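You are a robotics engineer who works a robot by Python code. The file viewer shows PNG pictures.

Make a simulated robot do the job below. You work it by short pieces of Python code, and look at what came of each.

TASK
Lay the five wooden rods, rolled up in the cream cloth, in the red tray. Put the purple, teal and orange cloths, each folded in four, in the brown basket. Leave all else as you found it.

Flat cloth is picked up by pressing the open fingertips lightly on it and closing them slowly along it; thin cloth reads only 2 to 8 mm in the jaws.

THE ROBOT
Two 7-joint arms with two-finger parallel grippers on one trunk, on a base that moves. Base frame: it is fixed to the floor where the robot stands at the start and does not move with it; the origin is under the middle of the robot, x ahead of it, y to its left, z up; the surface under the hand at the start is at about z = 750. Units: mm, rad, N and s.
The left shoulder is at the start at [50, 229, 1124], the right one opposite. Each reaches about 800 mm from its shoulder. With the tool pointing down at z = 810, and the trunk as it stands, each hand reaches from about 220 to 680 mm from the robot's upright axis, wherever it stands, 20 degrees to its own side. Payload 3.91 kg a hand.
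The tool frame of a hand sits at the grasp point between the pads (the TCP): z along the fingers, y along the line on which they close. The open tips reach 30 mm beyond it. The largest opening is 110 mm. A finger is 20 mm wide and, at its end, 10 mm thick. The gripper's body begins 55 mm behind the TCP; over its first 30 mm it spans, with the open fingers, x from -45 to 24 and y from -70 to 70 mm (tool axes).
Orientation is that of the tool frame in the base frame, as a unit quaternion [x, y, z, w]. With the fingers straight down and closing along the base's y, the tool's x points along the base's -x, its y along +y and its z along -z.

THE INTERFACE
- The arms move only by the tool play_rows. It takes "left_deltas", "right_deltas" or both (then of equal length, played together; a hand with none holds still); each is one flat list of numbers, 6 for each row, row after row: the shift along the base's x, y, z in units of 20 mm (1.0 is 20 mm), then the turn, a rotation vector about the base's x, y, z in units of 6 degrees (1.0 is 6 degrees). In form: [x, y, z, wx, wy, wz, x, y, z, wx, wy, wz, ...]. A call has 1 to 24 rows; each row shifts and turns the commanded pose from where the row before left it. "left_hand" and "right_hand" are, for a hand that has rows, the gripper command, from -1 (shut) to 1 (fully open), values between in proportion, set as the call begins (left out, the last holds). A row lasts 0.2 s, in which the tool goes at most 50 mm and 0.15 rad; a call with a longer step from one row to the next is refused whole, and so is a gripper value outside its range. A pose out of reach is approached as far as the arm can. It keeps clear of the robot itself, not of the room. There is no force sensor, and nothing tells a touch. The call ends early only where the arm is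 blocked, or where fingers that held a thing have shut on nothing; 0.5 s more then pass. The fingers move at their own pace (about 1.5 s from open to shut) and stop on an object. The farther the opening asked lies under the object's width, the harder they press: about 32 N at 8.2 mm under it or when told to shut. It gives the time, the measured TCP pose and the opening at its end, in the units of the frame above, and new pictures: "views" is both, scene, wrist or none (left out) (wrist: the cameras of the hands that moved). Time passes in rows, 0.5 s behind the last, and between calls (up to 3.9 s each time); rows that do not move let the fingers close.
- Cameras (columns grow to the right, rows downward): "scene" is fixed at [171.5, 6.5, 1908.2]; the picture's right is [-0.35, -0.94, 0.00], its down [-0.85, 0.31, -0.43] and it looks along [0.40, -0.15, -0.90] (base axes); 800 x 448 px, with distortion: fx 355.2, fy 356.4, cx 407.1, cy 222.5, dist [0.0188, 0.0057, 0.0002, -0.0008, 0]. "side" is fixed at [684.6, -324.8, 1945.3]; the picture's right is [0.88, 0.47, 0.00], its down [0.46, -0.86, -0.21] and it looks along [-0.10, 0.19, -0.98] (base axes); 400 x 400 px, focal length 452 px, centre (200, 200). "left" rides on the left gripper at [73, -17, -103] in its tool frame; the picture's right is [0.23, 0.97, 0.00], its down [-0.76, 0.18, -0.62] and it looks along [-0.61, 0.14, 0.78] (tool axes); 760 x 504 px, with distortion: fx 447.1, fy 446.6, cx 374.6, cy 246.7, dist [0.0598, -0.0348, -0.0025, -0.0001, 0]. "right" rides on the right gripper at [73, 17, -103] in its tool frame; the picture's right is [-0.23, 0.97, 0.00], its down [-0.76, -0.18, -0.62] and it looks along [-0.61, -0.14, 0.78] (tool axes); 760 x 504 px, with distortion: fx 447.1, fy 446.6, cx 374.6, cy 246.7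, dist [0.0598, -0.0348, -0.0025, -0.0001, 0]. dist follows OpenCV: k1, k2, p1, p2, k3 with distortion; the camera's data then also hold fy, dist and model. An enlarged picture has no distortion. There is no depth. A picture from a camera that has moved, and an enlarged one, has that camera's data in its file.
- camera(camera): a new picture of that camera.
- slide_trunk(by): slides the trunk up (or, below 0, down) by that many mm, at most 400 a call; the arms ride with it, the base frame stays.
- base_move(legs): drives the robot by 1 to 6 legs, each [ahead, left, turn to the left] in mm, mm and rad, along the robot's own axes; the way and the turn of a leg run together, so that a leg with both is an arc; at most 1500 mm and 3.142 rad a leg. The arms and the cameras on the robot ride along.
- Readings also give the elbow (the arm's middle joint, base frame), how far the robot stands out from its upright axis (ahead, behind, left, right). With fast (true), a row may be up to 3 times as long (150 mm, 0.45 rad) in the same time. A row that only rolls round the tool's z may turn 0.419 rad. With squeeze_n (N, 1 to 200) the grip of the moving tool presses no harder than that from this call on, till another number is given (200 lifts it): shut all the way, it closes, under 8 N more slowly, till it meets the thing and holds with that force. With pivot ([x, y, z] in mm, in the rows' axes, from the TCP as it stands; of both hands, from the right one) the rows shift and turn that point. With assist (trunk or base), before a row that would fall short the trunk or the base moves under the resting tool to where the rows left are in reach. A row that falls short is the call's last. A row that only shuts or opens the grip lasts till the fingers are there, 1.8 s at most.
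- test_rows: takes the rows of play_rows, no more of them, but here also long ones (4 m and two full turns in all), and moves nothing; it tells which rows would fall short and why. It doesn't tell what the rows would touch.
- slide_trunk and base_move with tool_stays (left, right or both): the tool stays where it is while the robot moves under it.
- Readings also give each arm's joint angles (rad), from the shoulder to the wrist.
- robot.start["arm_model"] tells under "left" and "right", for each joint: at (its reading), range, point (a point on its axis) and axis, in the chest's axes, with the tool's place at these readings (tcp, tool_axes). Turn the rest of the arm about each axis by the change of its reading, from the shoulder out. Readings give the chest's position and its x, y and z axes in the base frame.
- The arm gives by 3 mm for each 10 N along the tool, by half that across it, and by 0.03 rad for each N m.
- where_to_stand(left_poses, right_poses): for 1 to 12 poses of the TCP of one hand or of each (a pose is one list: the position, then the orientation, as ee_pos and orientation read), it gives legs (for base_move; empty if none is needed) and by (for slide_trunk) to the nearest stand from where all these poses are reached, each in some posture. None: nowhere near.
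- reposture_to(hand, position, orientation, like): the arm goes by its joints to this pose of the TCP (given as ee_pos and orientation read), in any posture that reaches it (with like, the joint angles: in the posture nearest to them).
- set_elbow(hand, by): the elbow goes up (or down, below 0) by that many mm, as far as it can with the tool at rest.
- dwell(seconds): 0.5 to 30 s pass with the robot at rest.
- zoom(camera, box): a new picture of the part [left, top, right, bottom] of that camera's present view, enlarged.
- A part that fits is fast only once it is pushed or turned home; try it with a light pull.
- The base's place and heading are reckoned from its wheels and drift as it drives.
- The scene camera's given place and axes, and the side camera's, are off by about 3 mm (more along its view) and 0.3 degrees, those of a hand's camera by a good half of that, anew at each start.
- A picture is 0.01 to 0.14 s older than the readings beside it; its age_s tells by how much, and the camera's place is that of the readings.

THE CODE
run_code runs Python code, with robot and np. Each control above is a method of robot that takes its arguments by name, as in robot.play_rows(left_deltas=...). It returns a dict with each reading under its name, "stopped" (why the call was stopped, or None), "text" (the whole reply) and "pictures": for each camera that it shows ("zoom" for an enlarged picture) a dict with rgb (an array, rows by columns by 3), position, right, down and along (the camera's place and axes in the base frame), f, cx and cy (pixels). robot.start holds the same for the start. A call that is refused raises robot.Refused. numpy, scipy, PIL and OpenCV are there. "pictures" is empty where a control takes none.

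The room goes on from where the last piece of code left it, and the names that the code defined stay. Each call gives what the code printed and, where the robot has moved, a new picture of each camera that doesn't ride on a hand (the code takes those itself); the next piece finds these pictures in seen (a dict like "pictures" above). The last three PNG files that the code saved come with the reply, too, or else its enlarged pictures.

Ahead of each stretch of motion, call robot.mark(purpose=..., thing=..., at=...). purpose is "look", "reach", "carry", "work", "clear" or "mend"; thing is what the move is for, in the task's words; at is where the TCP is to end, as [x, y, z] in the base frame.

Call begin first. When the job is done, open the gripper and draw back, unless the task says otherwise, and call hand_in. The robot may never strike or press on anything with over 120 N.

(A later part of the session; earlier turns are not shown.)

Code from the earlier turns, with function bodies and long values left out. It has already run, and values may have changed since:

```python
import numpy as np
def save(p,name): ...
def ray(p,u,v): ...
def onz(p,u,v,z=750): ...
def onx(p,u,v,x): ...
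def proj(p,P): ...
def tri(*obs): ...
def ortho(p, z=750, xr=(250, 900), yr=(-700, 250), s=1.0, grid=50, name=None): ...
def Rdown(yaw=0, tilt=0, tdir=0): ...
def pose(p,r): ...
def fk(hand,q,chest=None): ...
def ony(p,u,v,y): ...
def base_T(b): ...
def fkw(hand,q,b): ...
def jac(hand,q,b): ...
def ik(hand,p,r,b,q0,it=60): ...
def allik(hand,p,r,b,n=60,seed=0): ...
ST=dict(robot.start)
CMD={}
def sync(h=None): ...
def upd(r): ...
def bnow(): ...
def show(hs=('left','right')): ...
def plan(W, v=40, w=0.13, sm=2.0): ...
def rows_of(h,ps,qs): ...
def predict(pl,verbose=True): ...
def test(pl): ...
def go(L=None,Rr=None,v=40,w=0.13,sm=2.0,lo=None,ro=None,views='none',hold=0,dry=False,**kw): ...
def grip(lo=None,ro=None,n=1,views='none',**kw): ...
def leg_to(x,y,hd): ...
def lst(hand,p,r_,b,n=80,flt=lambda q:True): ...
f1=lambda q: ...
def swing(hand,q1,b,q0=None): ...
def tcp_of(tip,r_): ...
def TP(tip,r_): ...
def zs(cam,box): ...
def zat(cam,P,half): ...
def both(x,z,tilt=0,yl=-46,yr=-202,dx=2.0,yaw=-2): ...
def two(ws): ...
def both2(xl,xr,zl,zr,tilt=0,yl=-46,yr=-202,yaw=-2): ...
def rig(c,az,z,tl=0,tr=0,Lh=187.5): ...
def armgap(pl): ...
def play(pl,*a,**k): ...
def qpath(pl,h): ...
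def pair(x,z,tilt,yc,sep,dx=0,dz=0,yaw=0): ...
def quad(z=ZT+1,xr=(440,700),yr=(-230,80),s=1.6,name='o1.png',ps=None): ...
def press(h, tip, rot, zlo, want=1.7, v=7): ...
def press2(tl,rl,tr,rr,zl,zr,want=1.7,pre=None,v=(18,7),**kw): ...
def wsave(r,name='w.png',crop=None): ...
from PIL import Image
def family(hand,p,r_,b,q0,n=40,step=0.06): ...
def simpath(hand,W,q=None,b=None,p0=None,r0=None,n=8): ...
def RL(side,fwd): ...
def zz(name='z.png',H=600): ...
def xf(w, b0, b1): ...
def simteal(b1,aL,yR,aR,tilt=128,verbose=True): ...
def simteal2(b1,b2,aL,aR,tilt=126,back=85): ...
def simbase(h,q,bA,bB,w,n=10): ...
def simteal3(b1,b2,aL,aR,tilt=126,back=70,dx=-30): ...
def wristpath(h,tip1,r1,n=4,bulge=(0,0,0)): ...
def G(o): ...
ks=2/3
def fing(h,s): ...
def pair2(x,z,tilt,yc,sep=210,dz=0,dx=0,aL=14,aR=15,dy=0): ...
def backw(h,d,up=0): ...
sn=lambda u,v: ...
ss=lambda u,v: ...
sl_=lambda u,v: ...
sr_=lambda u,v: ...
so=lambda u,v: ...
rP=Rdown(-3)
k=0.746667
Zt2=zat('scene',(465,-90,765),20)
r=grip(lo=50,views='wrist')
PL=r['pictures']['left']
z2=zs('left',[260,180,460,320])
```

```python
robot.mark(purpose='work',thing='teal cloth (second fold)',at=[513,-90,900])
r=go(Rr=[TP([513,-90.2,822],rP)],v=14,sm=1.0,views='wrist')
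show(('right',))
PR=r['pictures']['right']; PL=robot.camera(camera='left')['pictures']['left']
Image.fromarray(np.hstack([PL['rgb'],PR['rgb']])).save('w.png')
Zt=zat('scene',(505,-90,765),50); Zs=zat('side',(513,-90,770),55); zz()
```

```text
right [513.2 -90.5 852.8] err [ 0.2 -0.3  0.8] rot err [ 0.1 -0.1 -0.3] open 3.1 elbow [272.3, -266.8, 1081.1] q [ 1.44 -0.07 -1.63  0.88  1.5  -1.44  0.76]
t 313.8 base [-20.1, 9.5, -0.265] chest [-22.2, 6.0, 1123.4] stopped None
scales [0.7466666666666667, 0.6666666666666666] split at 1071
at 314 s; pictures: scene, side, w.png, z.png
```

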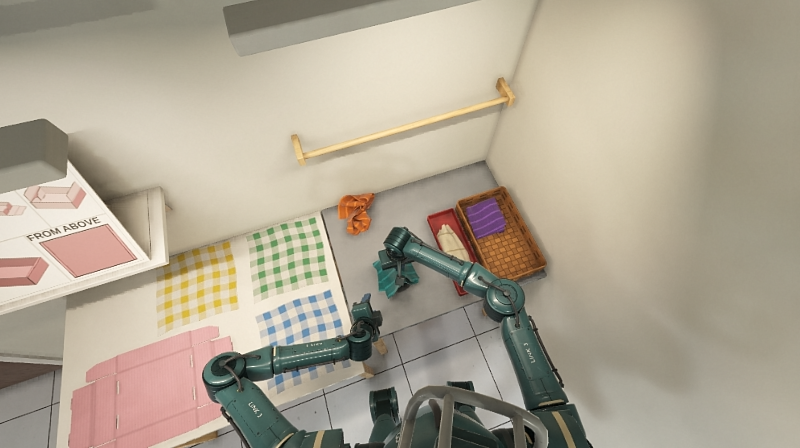

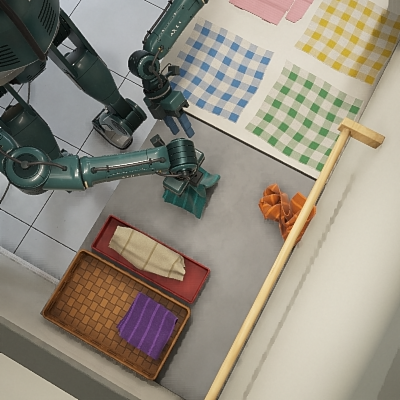

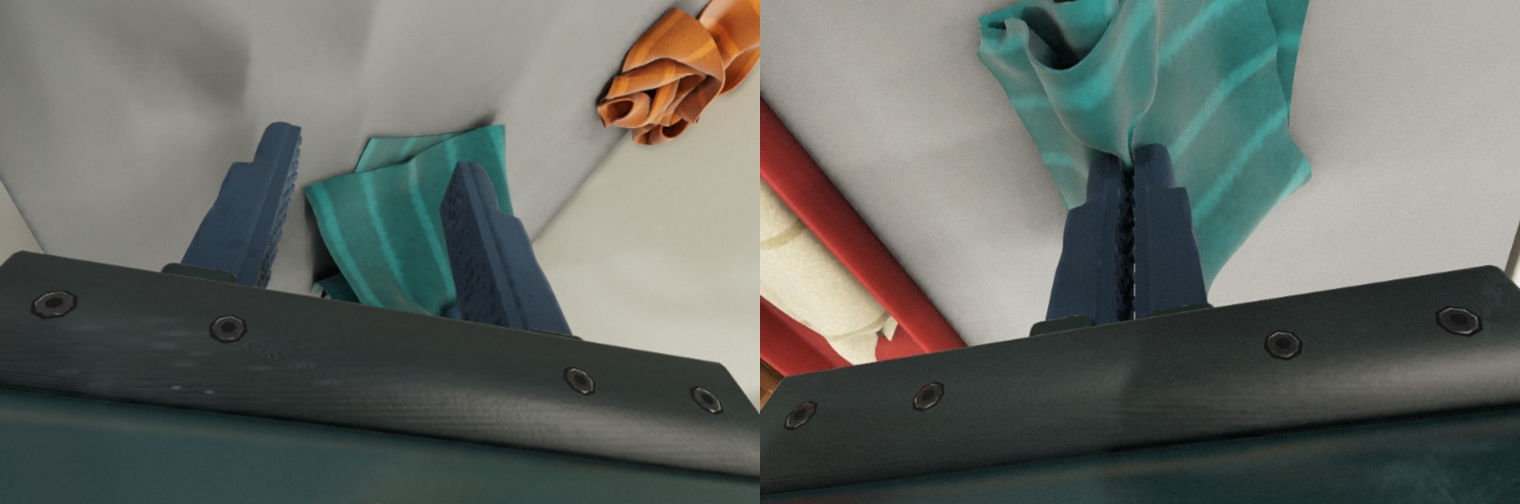

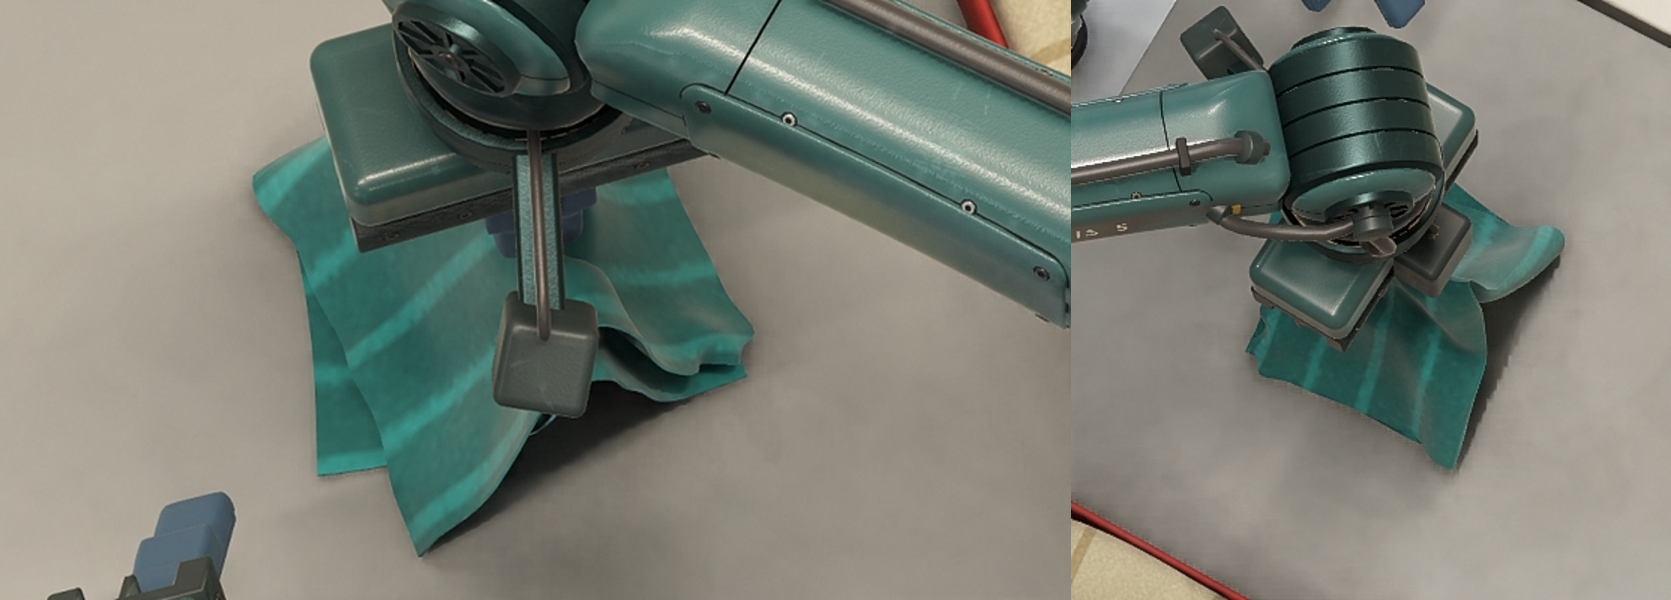

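```python
XB=453
Wc=[TP([511,-93,878],RL(0,2)),TP([495,-175,925],RL(10,4)),TP([XB+5,-360,934],RL(20,2)),TP([XB,-464,920],RL(25,0))]
pl=go(Rr=Wc,v=[20,35,40,30],dry=True); print(armgap(pl))
robot.mark(purpose='carry',thing='teal cloth',at=[XB,-410,804])
r=play(pl,None,None,'wrist',guard=-480)
show(('right',))
PR=r['pictures']['right']; save(PR,'w.png')
Zt=zat('scene',(XB,-470,850),55); Zs=zat('side',(XB,-470,850),70); zz()
```

```text
pred right rows 16 q [ 1.7   0.66 -1.8   1.32  1.31 -1.62  0.39] elbow [ 169. -463. 1152.] min y -463.0 max err 0.0
test: every row is in reach
[203. 207. 213. 225. 243. 266. 291. 317. 345. 375. 404. 431. 454. 458. 458. 458.]
right [ 452.5 -452.4  947. ] err [-0.5 -1.1 -0.2] rot err [-0.2 -0.1  0.1] open 3.1 elbow [168.0, -463.2, 1154.9] q [ 1.71  0.66 -1.82  1.32  1.31 -1.61  0.4 ]
t 317.4 base [-20.1, 9.5, -0.265] chest [-22.2, 5.9, 1123.9] stopped None
scales [0.7466666666666667, 0.6666666666666666] split at 1071
at 318 s; pictures: scene, side, w.png, z.png
```

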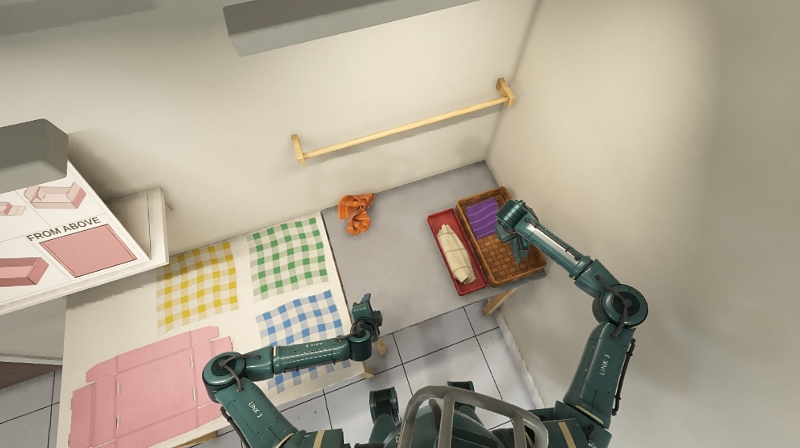

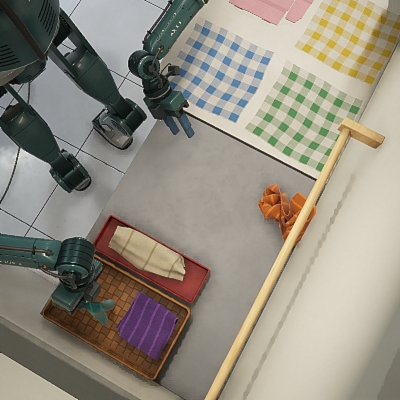

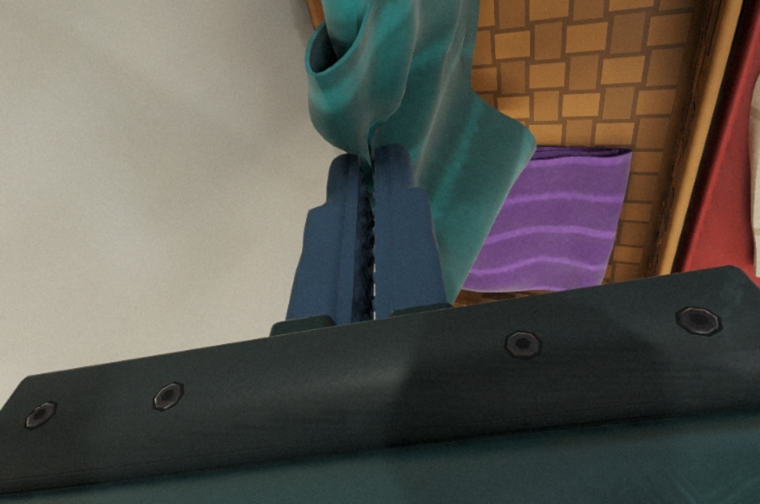

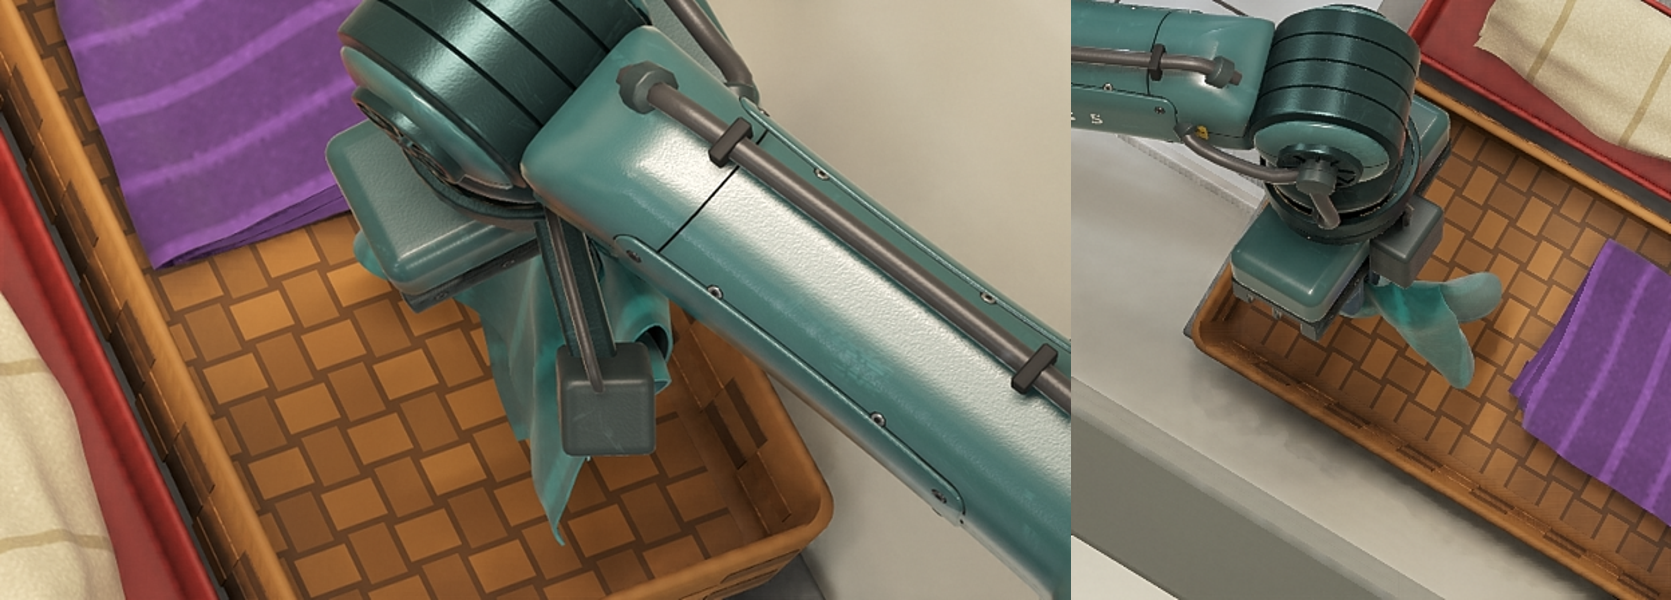

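```python
print('inner far',tri((Zs,(1497-1071)*ks,292*ks),(PR,535,143)),tri((Zt,355*k,245*k),(PR,535,143)))
print('outer far',[onz(Zs,(1462-1071)*ks,387*ks,z).round(0) for z in (815,830)])
print('near corners',[[onz(Zt,u*k,v*k,z).round(0) for z in (815,830)] for u,v in [(561,546),(519,440),(660,392)]])
```

```text
inner far (array([ 503.4, -436.1,  807.1]), [0.5, 0.5]) (array([ 503.7, -436.7,  810.3]), [2.3, 2.3])
outer far [array([ 514., -490.,  815.]), array([ 516., -488.,  830.])]
near corners [[array([ 383., -452.,  815.]), array([ 380., -446.,  830.])], [array([ 421., -457.,  815.]), array([ 418., -450.,  830.])], [array([ 420., -509.,  815.]), array([ 416., -502.,  830.])]]
at 318 s; pictures: none, as the robot has not moved
```

```python
XB=455
Wl=[TP([XB,-480,896],RL(27,0)),TP([XB,-519,877],RL(32,0)),TP([XB,-516,866],RL(33,0)),TP([XB,-486,850],RL(33,0)),TP([XB,-460,826],RL(32,0)),TP([XB,-438,800],RL(31,0)),TP([XB,-421,779],RL(30,0))]
pl=go(Rr=Wl,v=[20,18,10,15,15,15,12],sm=1.5,dry=True)
r=play(pl,None,None,'wrist',guard=-484)
show(('right',))
PR=r['pictures']['right']; save(PR,'w.png')
Zt=zat('scene',(XB,-460,780),50); Zs=zat('side',(XB,-460,780),55); zz()
```

```text
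pred right rows 16 q [ 1.46  0.5  -1.92  1.25  1.15 -1.45  0.62] elbow [ 203. -426. 1087.] min y -464.0 max err 0.0
test: every row is in reach
right [ 455.  -406.1  805.5] err [ 0.  -0.1  0.5] rot err [-0.1 -0.2  0.1] open 3.1 elbow [202.0, -427.9, 1084.9] q [ 1.46  0.5  -1.9   1.25  1.13 -1.46  0.62]
t 322.0 base [-20.1, 9.5, -0.265] chest [-22.2, 6.1, 1123.5] stopped None
scales [0.7466666666666667, 0.6666666666666666] split at 1071
at 322 s; pictures: scene, side, w.png, z.png
```

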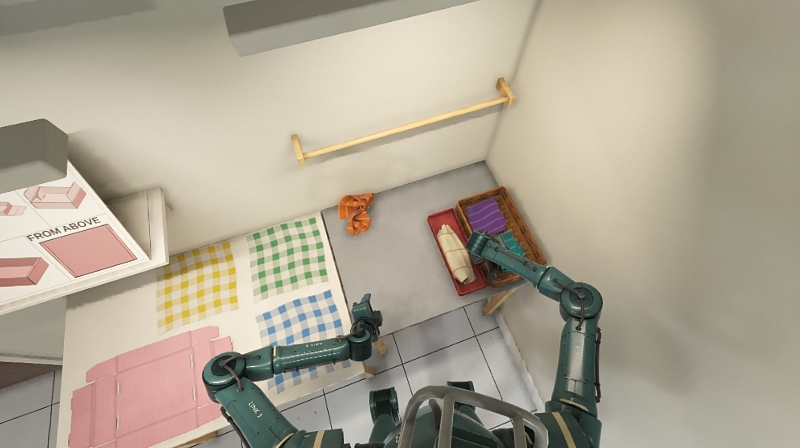

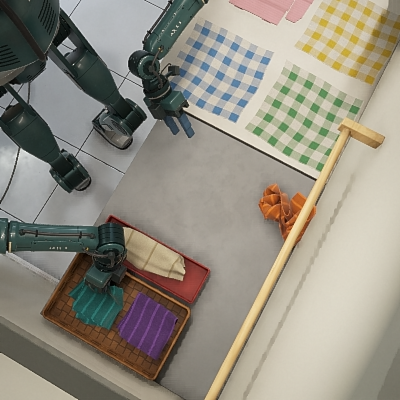

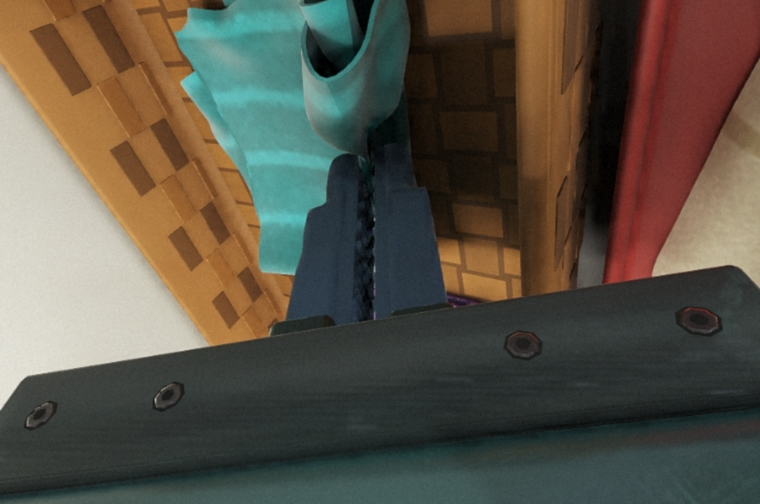

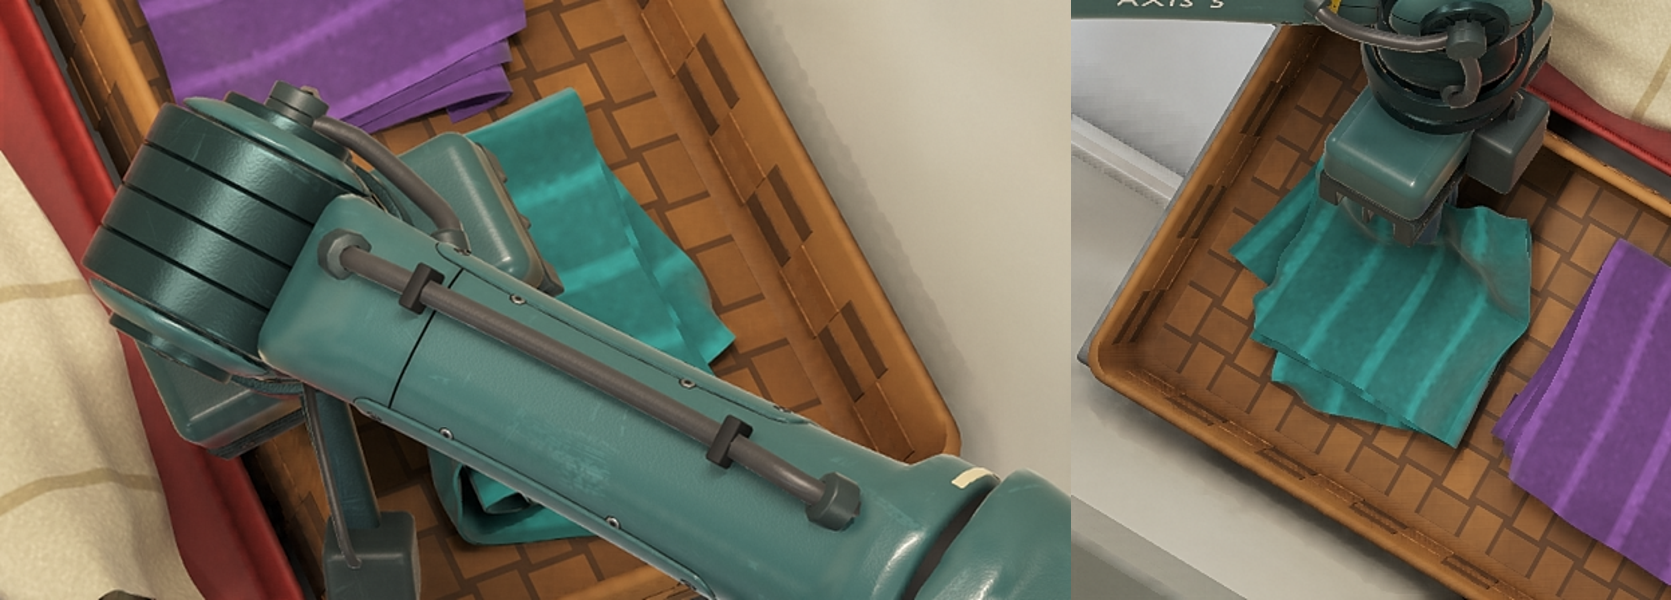

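```python
Zs=zat('side',(455,-460,765),42)
ortho(Zs,z=762,xr=(360,560),yr=(-560,-360),s=4.5,grid=25,name='o1.png')
z1=zs('right',[150,0,460,200]); save(z1,'w.png')
```

```text
at 322 s; pictures: o1.png, w.png
```

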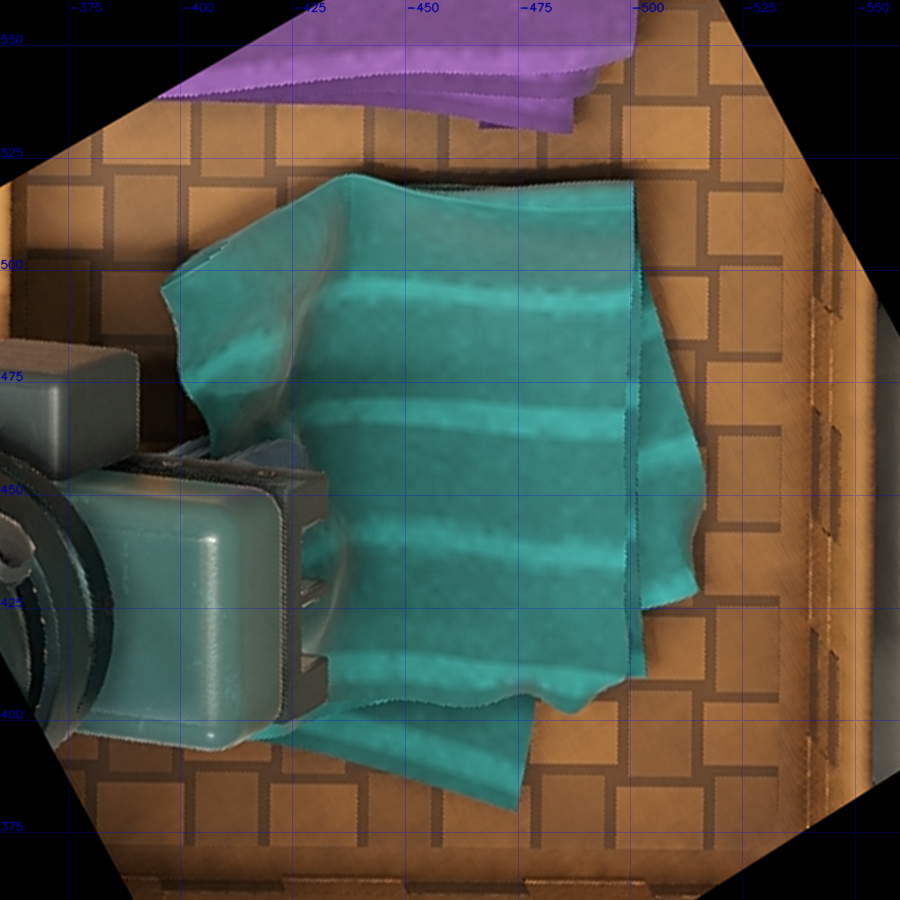

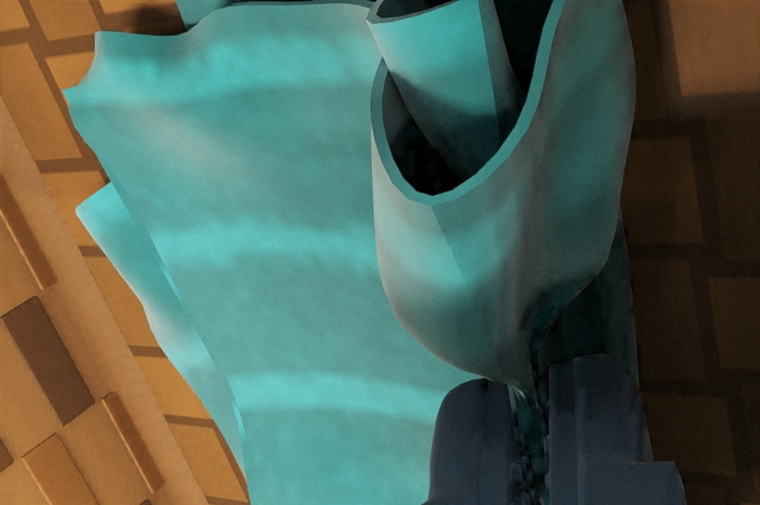

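```python
robot.mark(purpose='clear',thing='teal cloth',at=[XB,-385,855])
grip(ro=15,squeeze_n=200)
r=go(Rr=[TP([XB,-407,798],RL(30,0)),TP([XB,-392,835],RL(28,0))],v=[12,20],views='wrist')
show(('right',))
PR=r['pictures']['right']; save(PR,'w.png')
Zt=zat('scene',(XB,-450,770),45); Zs=zat('side',(455,-455,765),42)
ortho(Zs,z=762,xr=(360,560),yr=(-560,-360),s=4.5,grid=25,name='o1.png'); save(Zt,'z.png')
```

```text
right [ 454.6 -377.7  861.6] err [-0.4  0.2  0.1] rot err [-0.1 -0.2  0.2] open 15.1 elbow [203.1, -431.0, 1113.0] q [ 1.55  0.51 -1.85  1.36  1.21 -1.56  0.64]
t 324.4 base [-20.1, 9.5, -0.265] chest [-22.1, 6.0, 1124.0] stopped None
at 324 s; pictures: scene, side, w.png, o1.png, z.png
```

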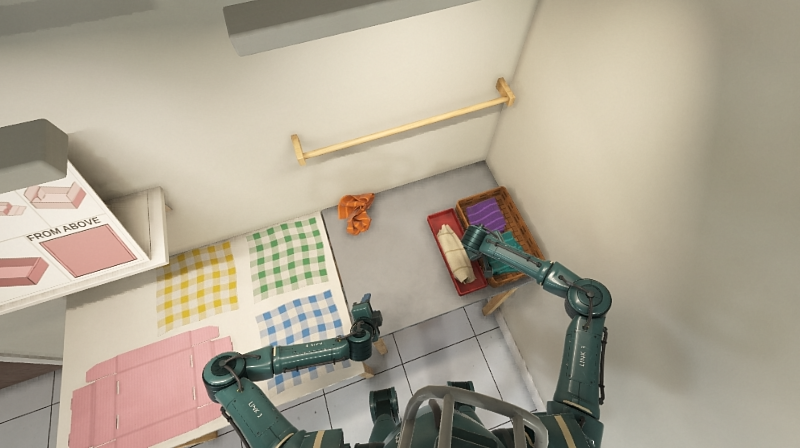

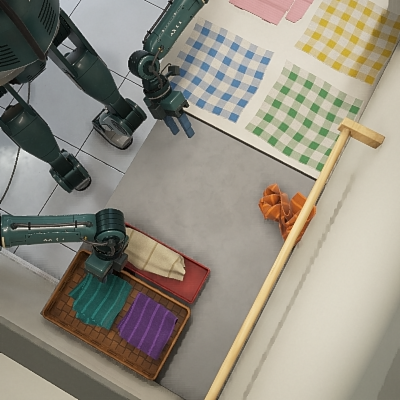

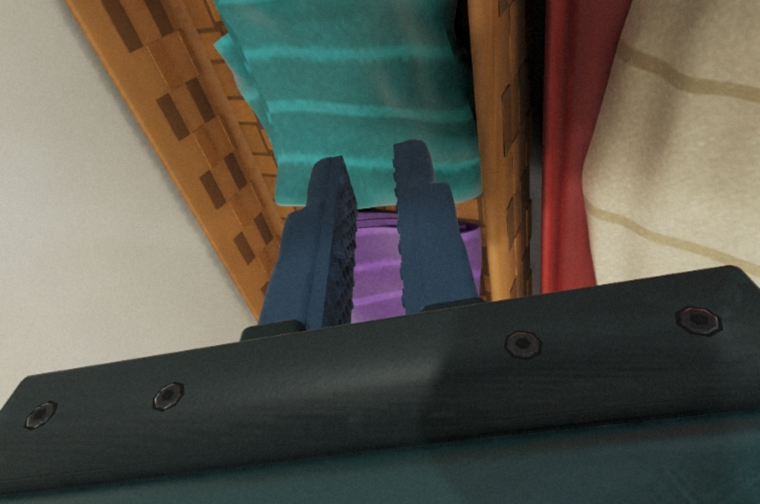

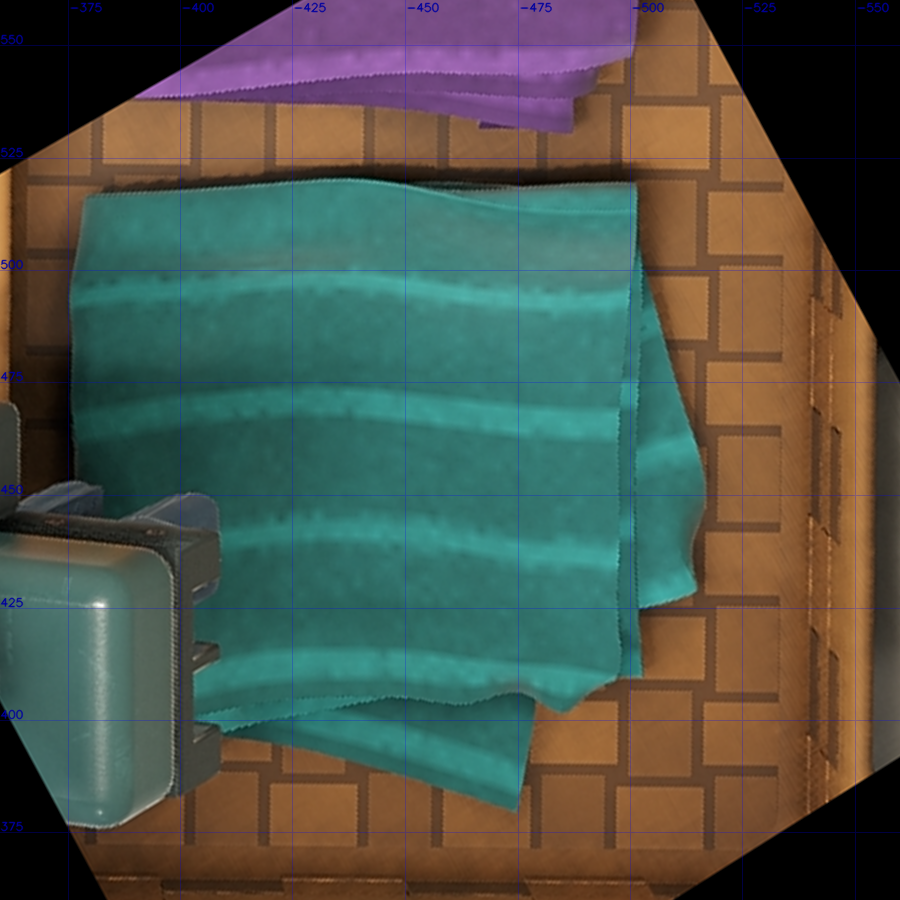

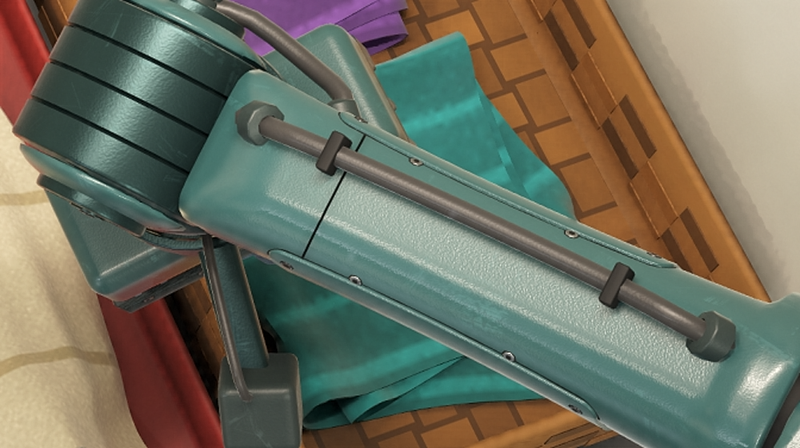

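```python
rD=RL(30,0)
robot.mark(purpose='mend',thing='teal cloth (line up the lower corners)',at=[442,-510,786])
W=[TP([446,-480,822],rD),TP([442,-524,783],rD)]
pl=go(Rr=W,v=[28,18],dry=True)
r=play(pl,None,0,'wrist',guard=-484,squeeze_n=20)
show(('right',))
PR=r['pictures']['right']; save(PR,'w.png')
ortho(PR,z=758,xr=(360,560),yr=(-570,-370),s=4.5,grid=25,name='o1.png')
```

```text
pred right rows 9 q [ 1.47  0.66 -1.91  1.16  1.14 -1.34  0.41] elbow [ 169. -462. 1090.] min y -462.0 max err 0.0
test: every row is in reach
right [ 441.7 -509.2  809.4] err [-0.3 -0.2  0.4] rot err [ 0.2 -0.2  0.1] open 0.0 elbow [167.9, -463.1, 1090.1] q [ 1.47  0.66 -1.91  1.17  1.14 -1.34  0.41]
t 326.6 base [-20.1, 9.5, -0.265] chest [-22.2, 6.0, 1123.1] stopped None
at 327 s; pictures: scene, side, w.png, o1.png
```

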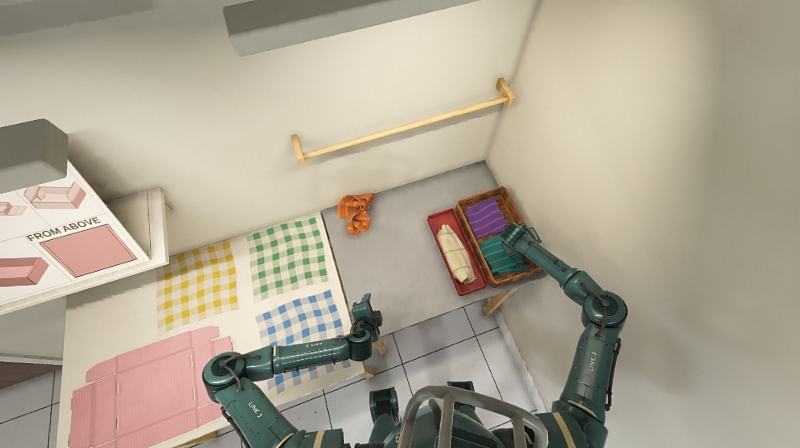

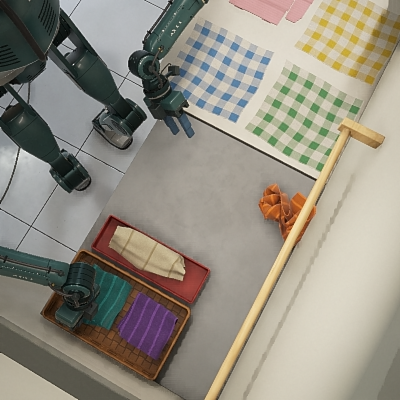

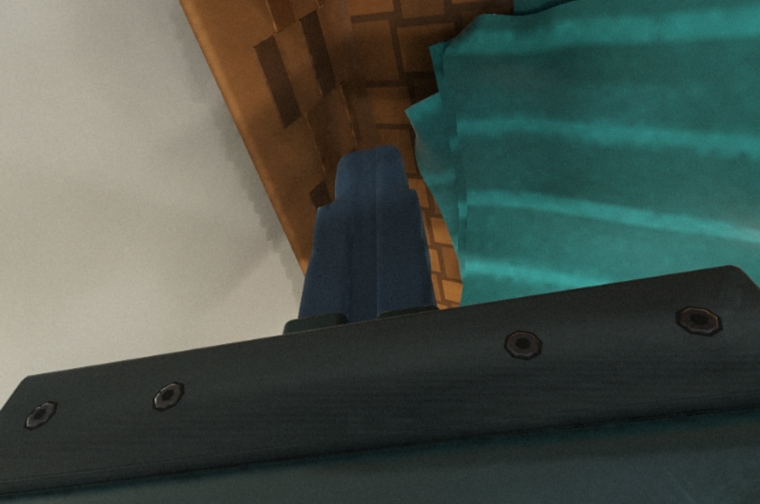

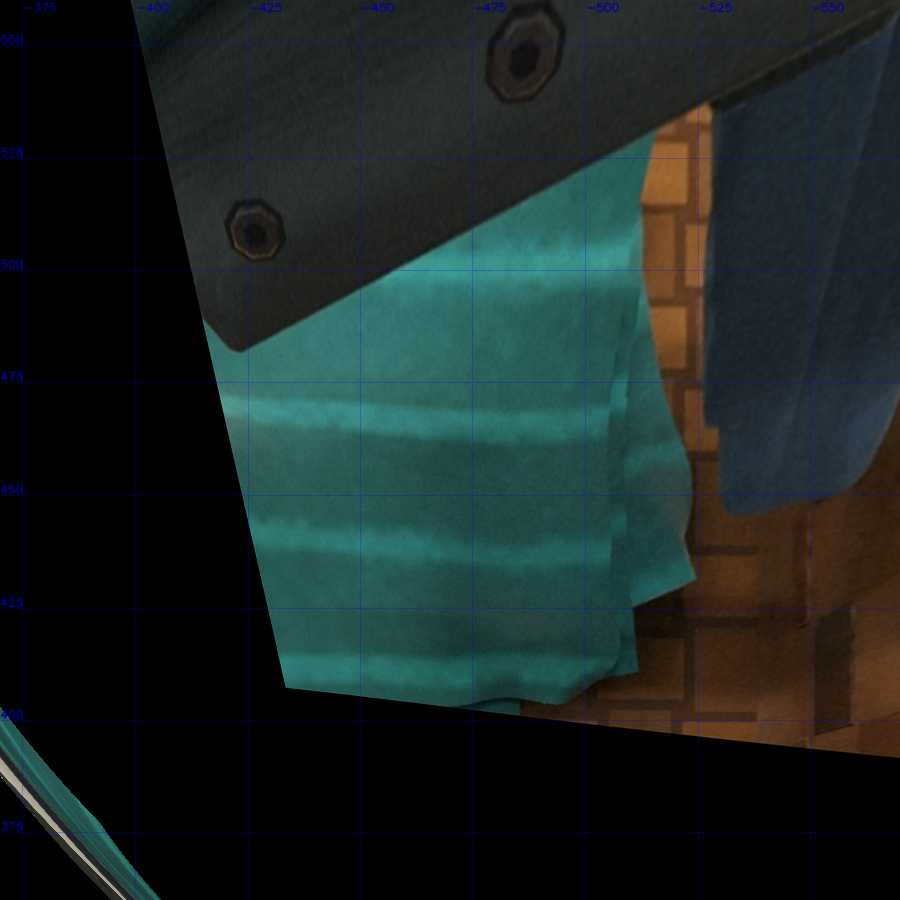

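```python
def pressd(h,tipxy,rot,z,want=1.3,maxit=5,step=1.5):
    kk='L' if h=='left' else 'Rr'
    e0=ST[h+'_ee_pos'][2]-CMD[h][0][2]
    go(**{kk:[TP([tipxy[0],tipxy[1],z],rot)]},v=9,sm=1.5)
    for i in range(maxit):
        e=ST[h+'_ee_pos'][2]-CMD[h][0][2]-e0
        print('z cmd',round(z,1),'give',round(e,1))
        if e>=want-0.3: break
        z-=step if e<0.5 else max(0.6,want-e)
        go(**{kk:[TP([tipxy[0],tipxy[1],z],rot)]},v=6,sm=.5)
    return z
zB=pressd('right',(443,-524.5),rD,760.5)
show(('right',))
PR=robot.camera(camera='right')['pictures']['right']; save(PR,'w.png')
```

```text
z cmd 760.5 give -0.2
z cmd 759.0 give 0.9
z cmd 758.4 give 1.5
right [ 442.8 -509.2  786.3] err [-0.2  0.3  1.9] rot err [ 0.1 -0.2  0.2] open 0.0 elbow [172.0, -457.2, 1077.0] q [ 1.42  0.63 -1.91  1.12  1.12 -1.3   0.42]
t 328.9 base [-20.1, 9.5, -0.265] chest [-22.3, 6.1, 1123.1] stopped None
at 329 s; pictures: scene, side, w.png
```

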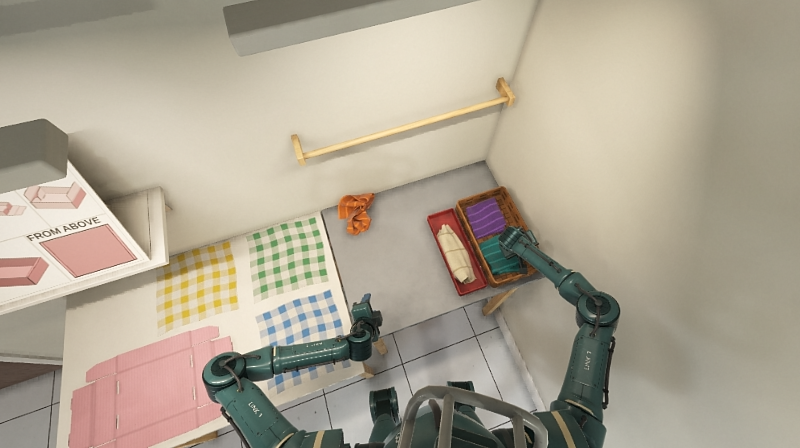

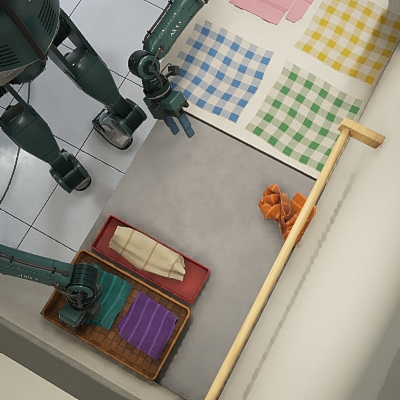

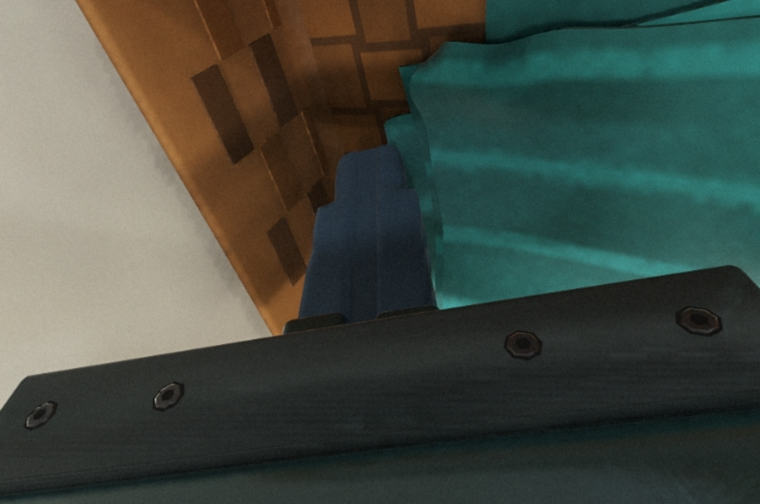

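```python
r=go(Rr=[TP([416,-523,zB+0.2],rD)],v=6,sm=1.5,views='wrist')
show(('right',))
PR=r['pictures']['right']; save(PR,'w.png')
Zs=zat('side',(455,-455,765),42)
ortho(Zs,z=760,xr=(360,560),yr=(-560,-360),s=4.5,grid=25,name='o1.png')
```

```text
right [ 416.5 -507.5  786.1] err [0.5 0.5 1.5] rot err [ 0.1 -0.3  0.3] open 0.0 elbow [153.0, -473.9, 1084.9] q [ 1.45  0.72 -1.95  1.28  1.1  -1.31  0.49]
t 330.6 base [-20.1, 9.5, -0.265] chest [-22.4, 6.1, 1121.9] stopped None
at 331 s; pictures: scene, side, w.png, o1.png
```

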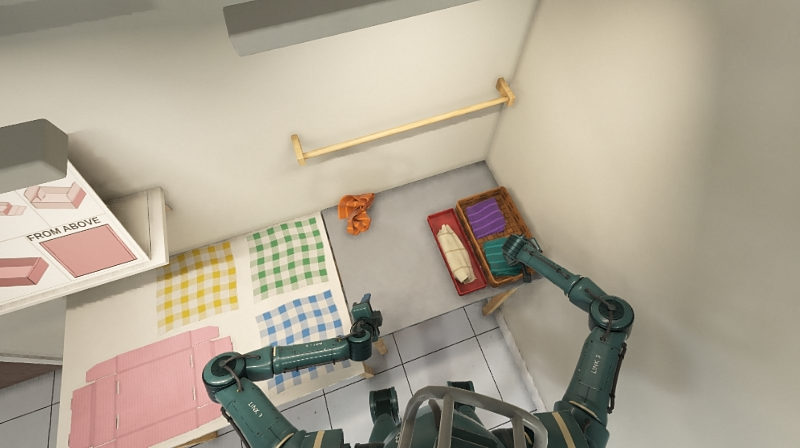

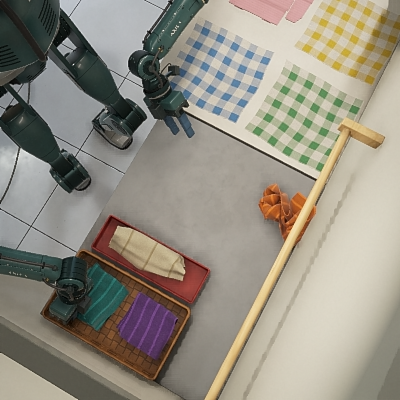

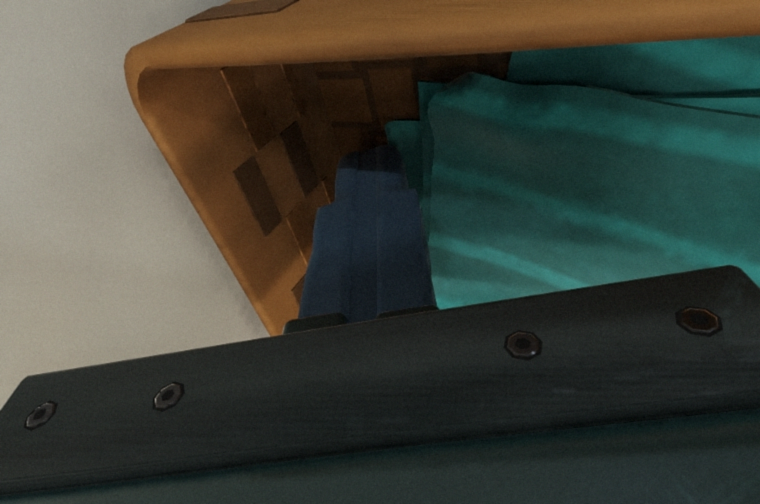

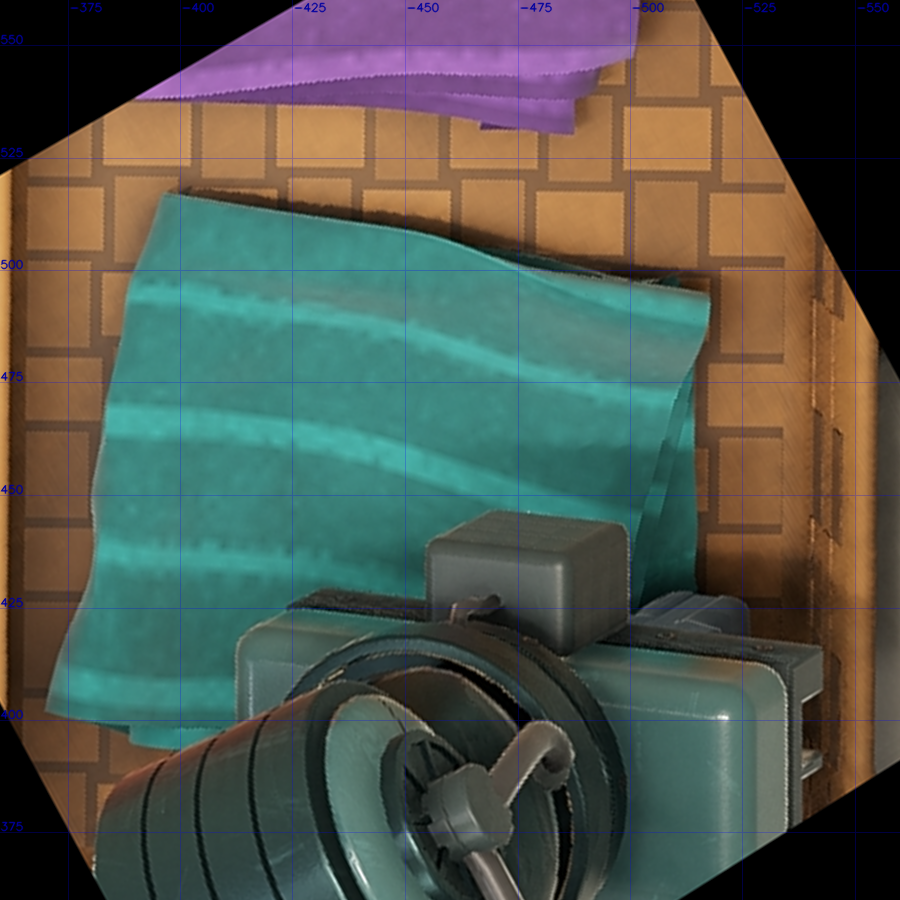

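```python
r=go(Rr=[TP([416,-519,772],rD),TP([425,-478,815],rD)],v=[10,22],sm=1.5,views='wrist')
show(('right',))
PR=r['pictures']['right']; save(PR,'w.png')
Zs=zat('side',(445,-455,765),45); Zt=zat('scene',(430,-455,770),45)
ortho(Zs,z=760,xr=(350,550),yr=(-560,-360),s=4.5,grid=25,name='o1.png'); save(Zt,'z.png')
```

```text
right [ 425.1 -462.5  841.1] err [0.1 0.5 0.1] rot err [ 0.2 -0.3  0.2] open 0.0 elbow [160.0, -471.0, 1107.0] q [ 1.54  0.7  -1.9   1.4   1.13 -1.47  0.55]
t 332.2 base [-20.1, 9.5, -0.265] chest [-22.2, 5.9, 1121.9] stopped None
at 332 s; pictures: scene, side, w.png, o1.png, z.png
```

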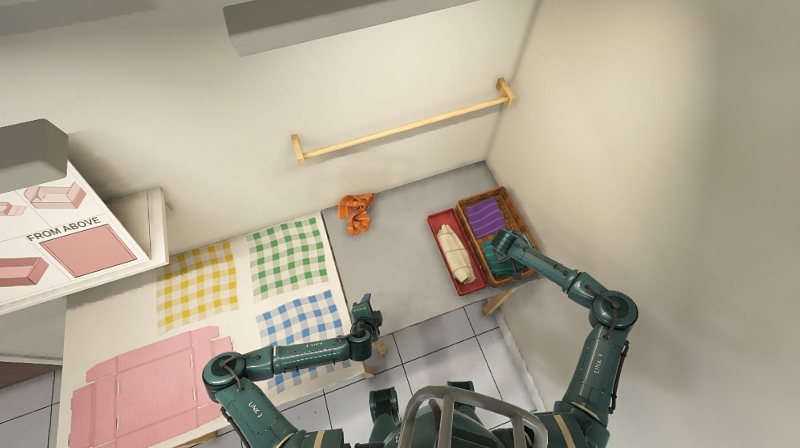

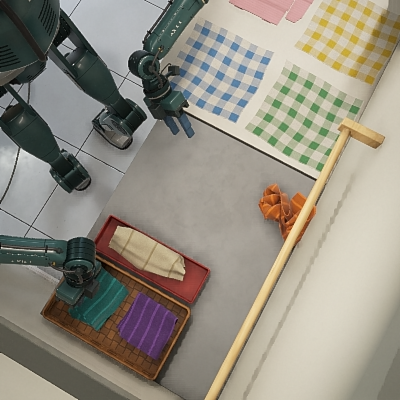

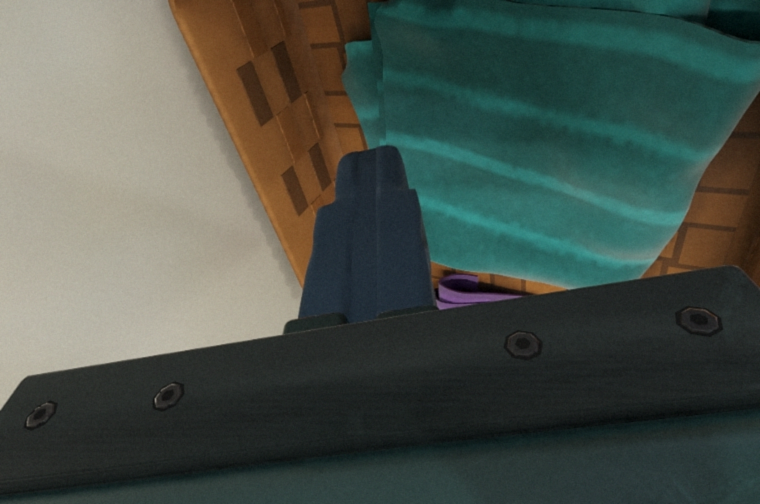

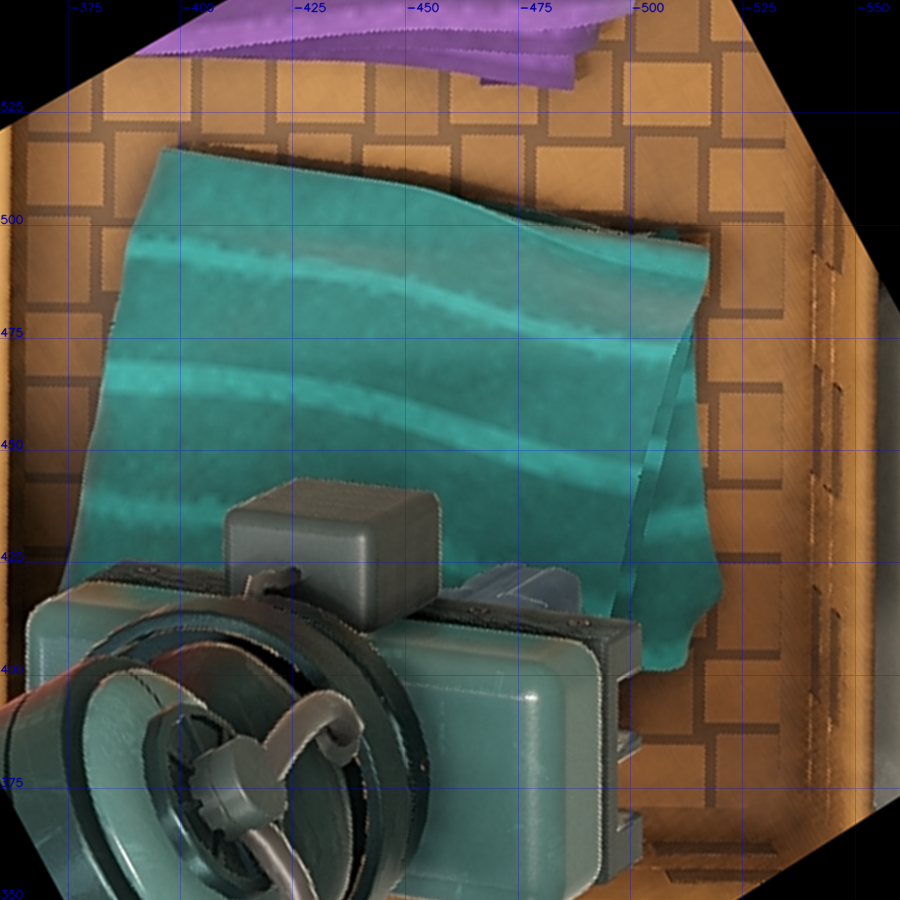

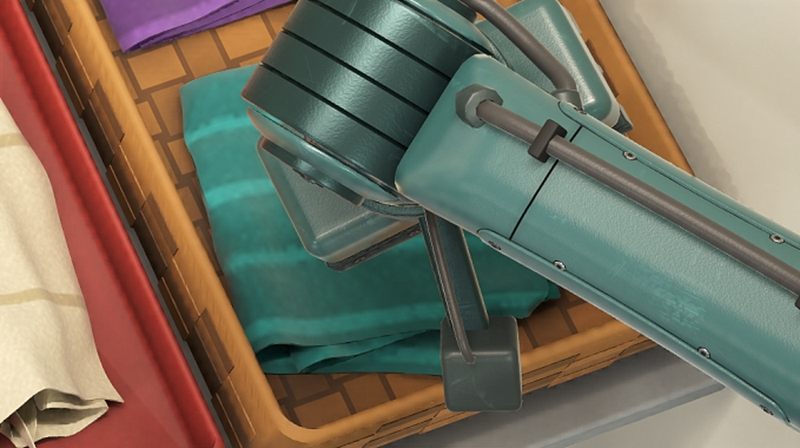

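```python
z1=zs('right',[300,0,470,170]); save(z1,'w.png')
ortho(PR,z=757.5,xr=(365,485),yr=(-560,-460),s=8,grid=10,name='o1.png')
Zs=zat('side',(425,-512,760),20)
ortho(Zs,z=757.5,xr=(365,485),yr=(-552,-452),s=8,grid=10,name='o2.png')
```

```text
at 332 s; pictures: w.png, o1.png, o2.png
```

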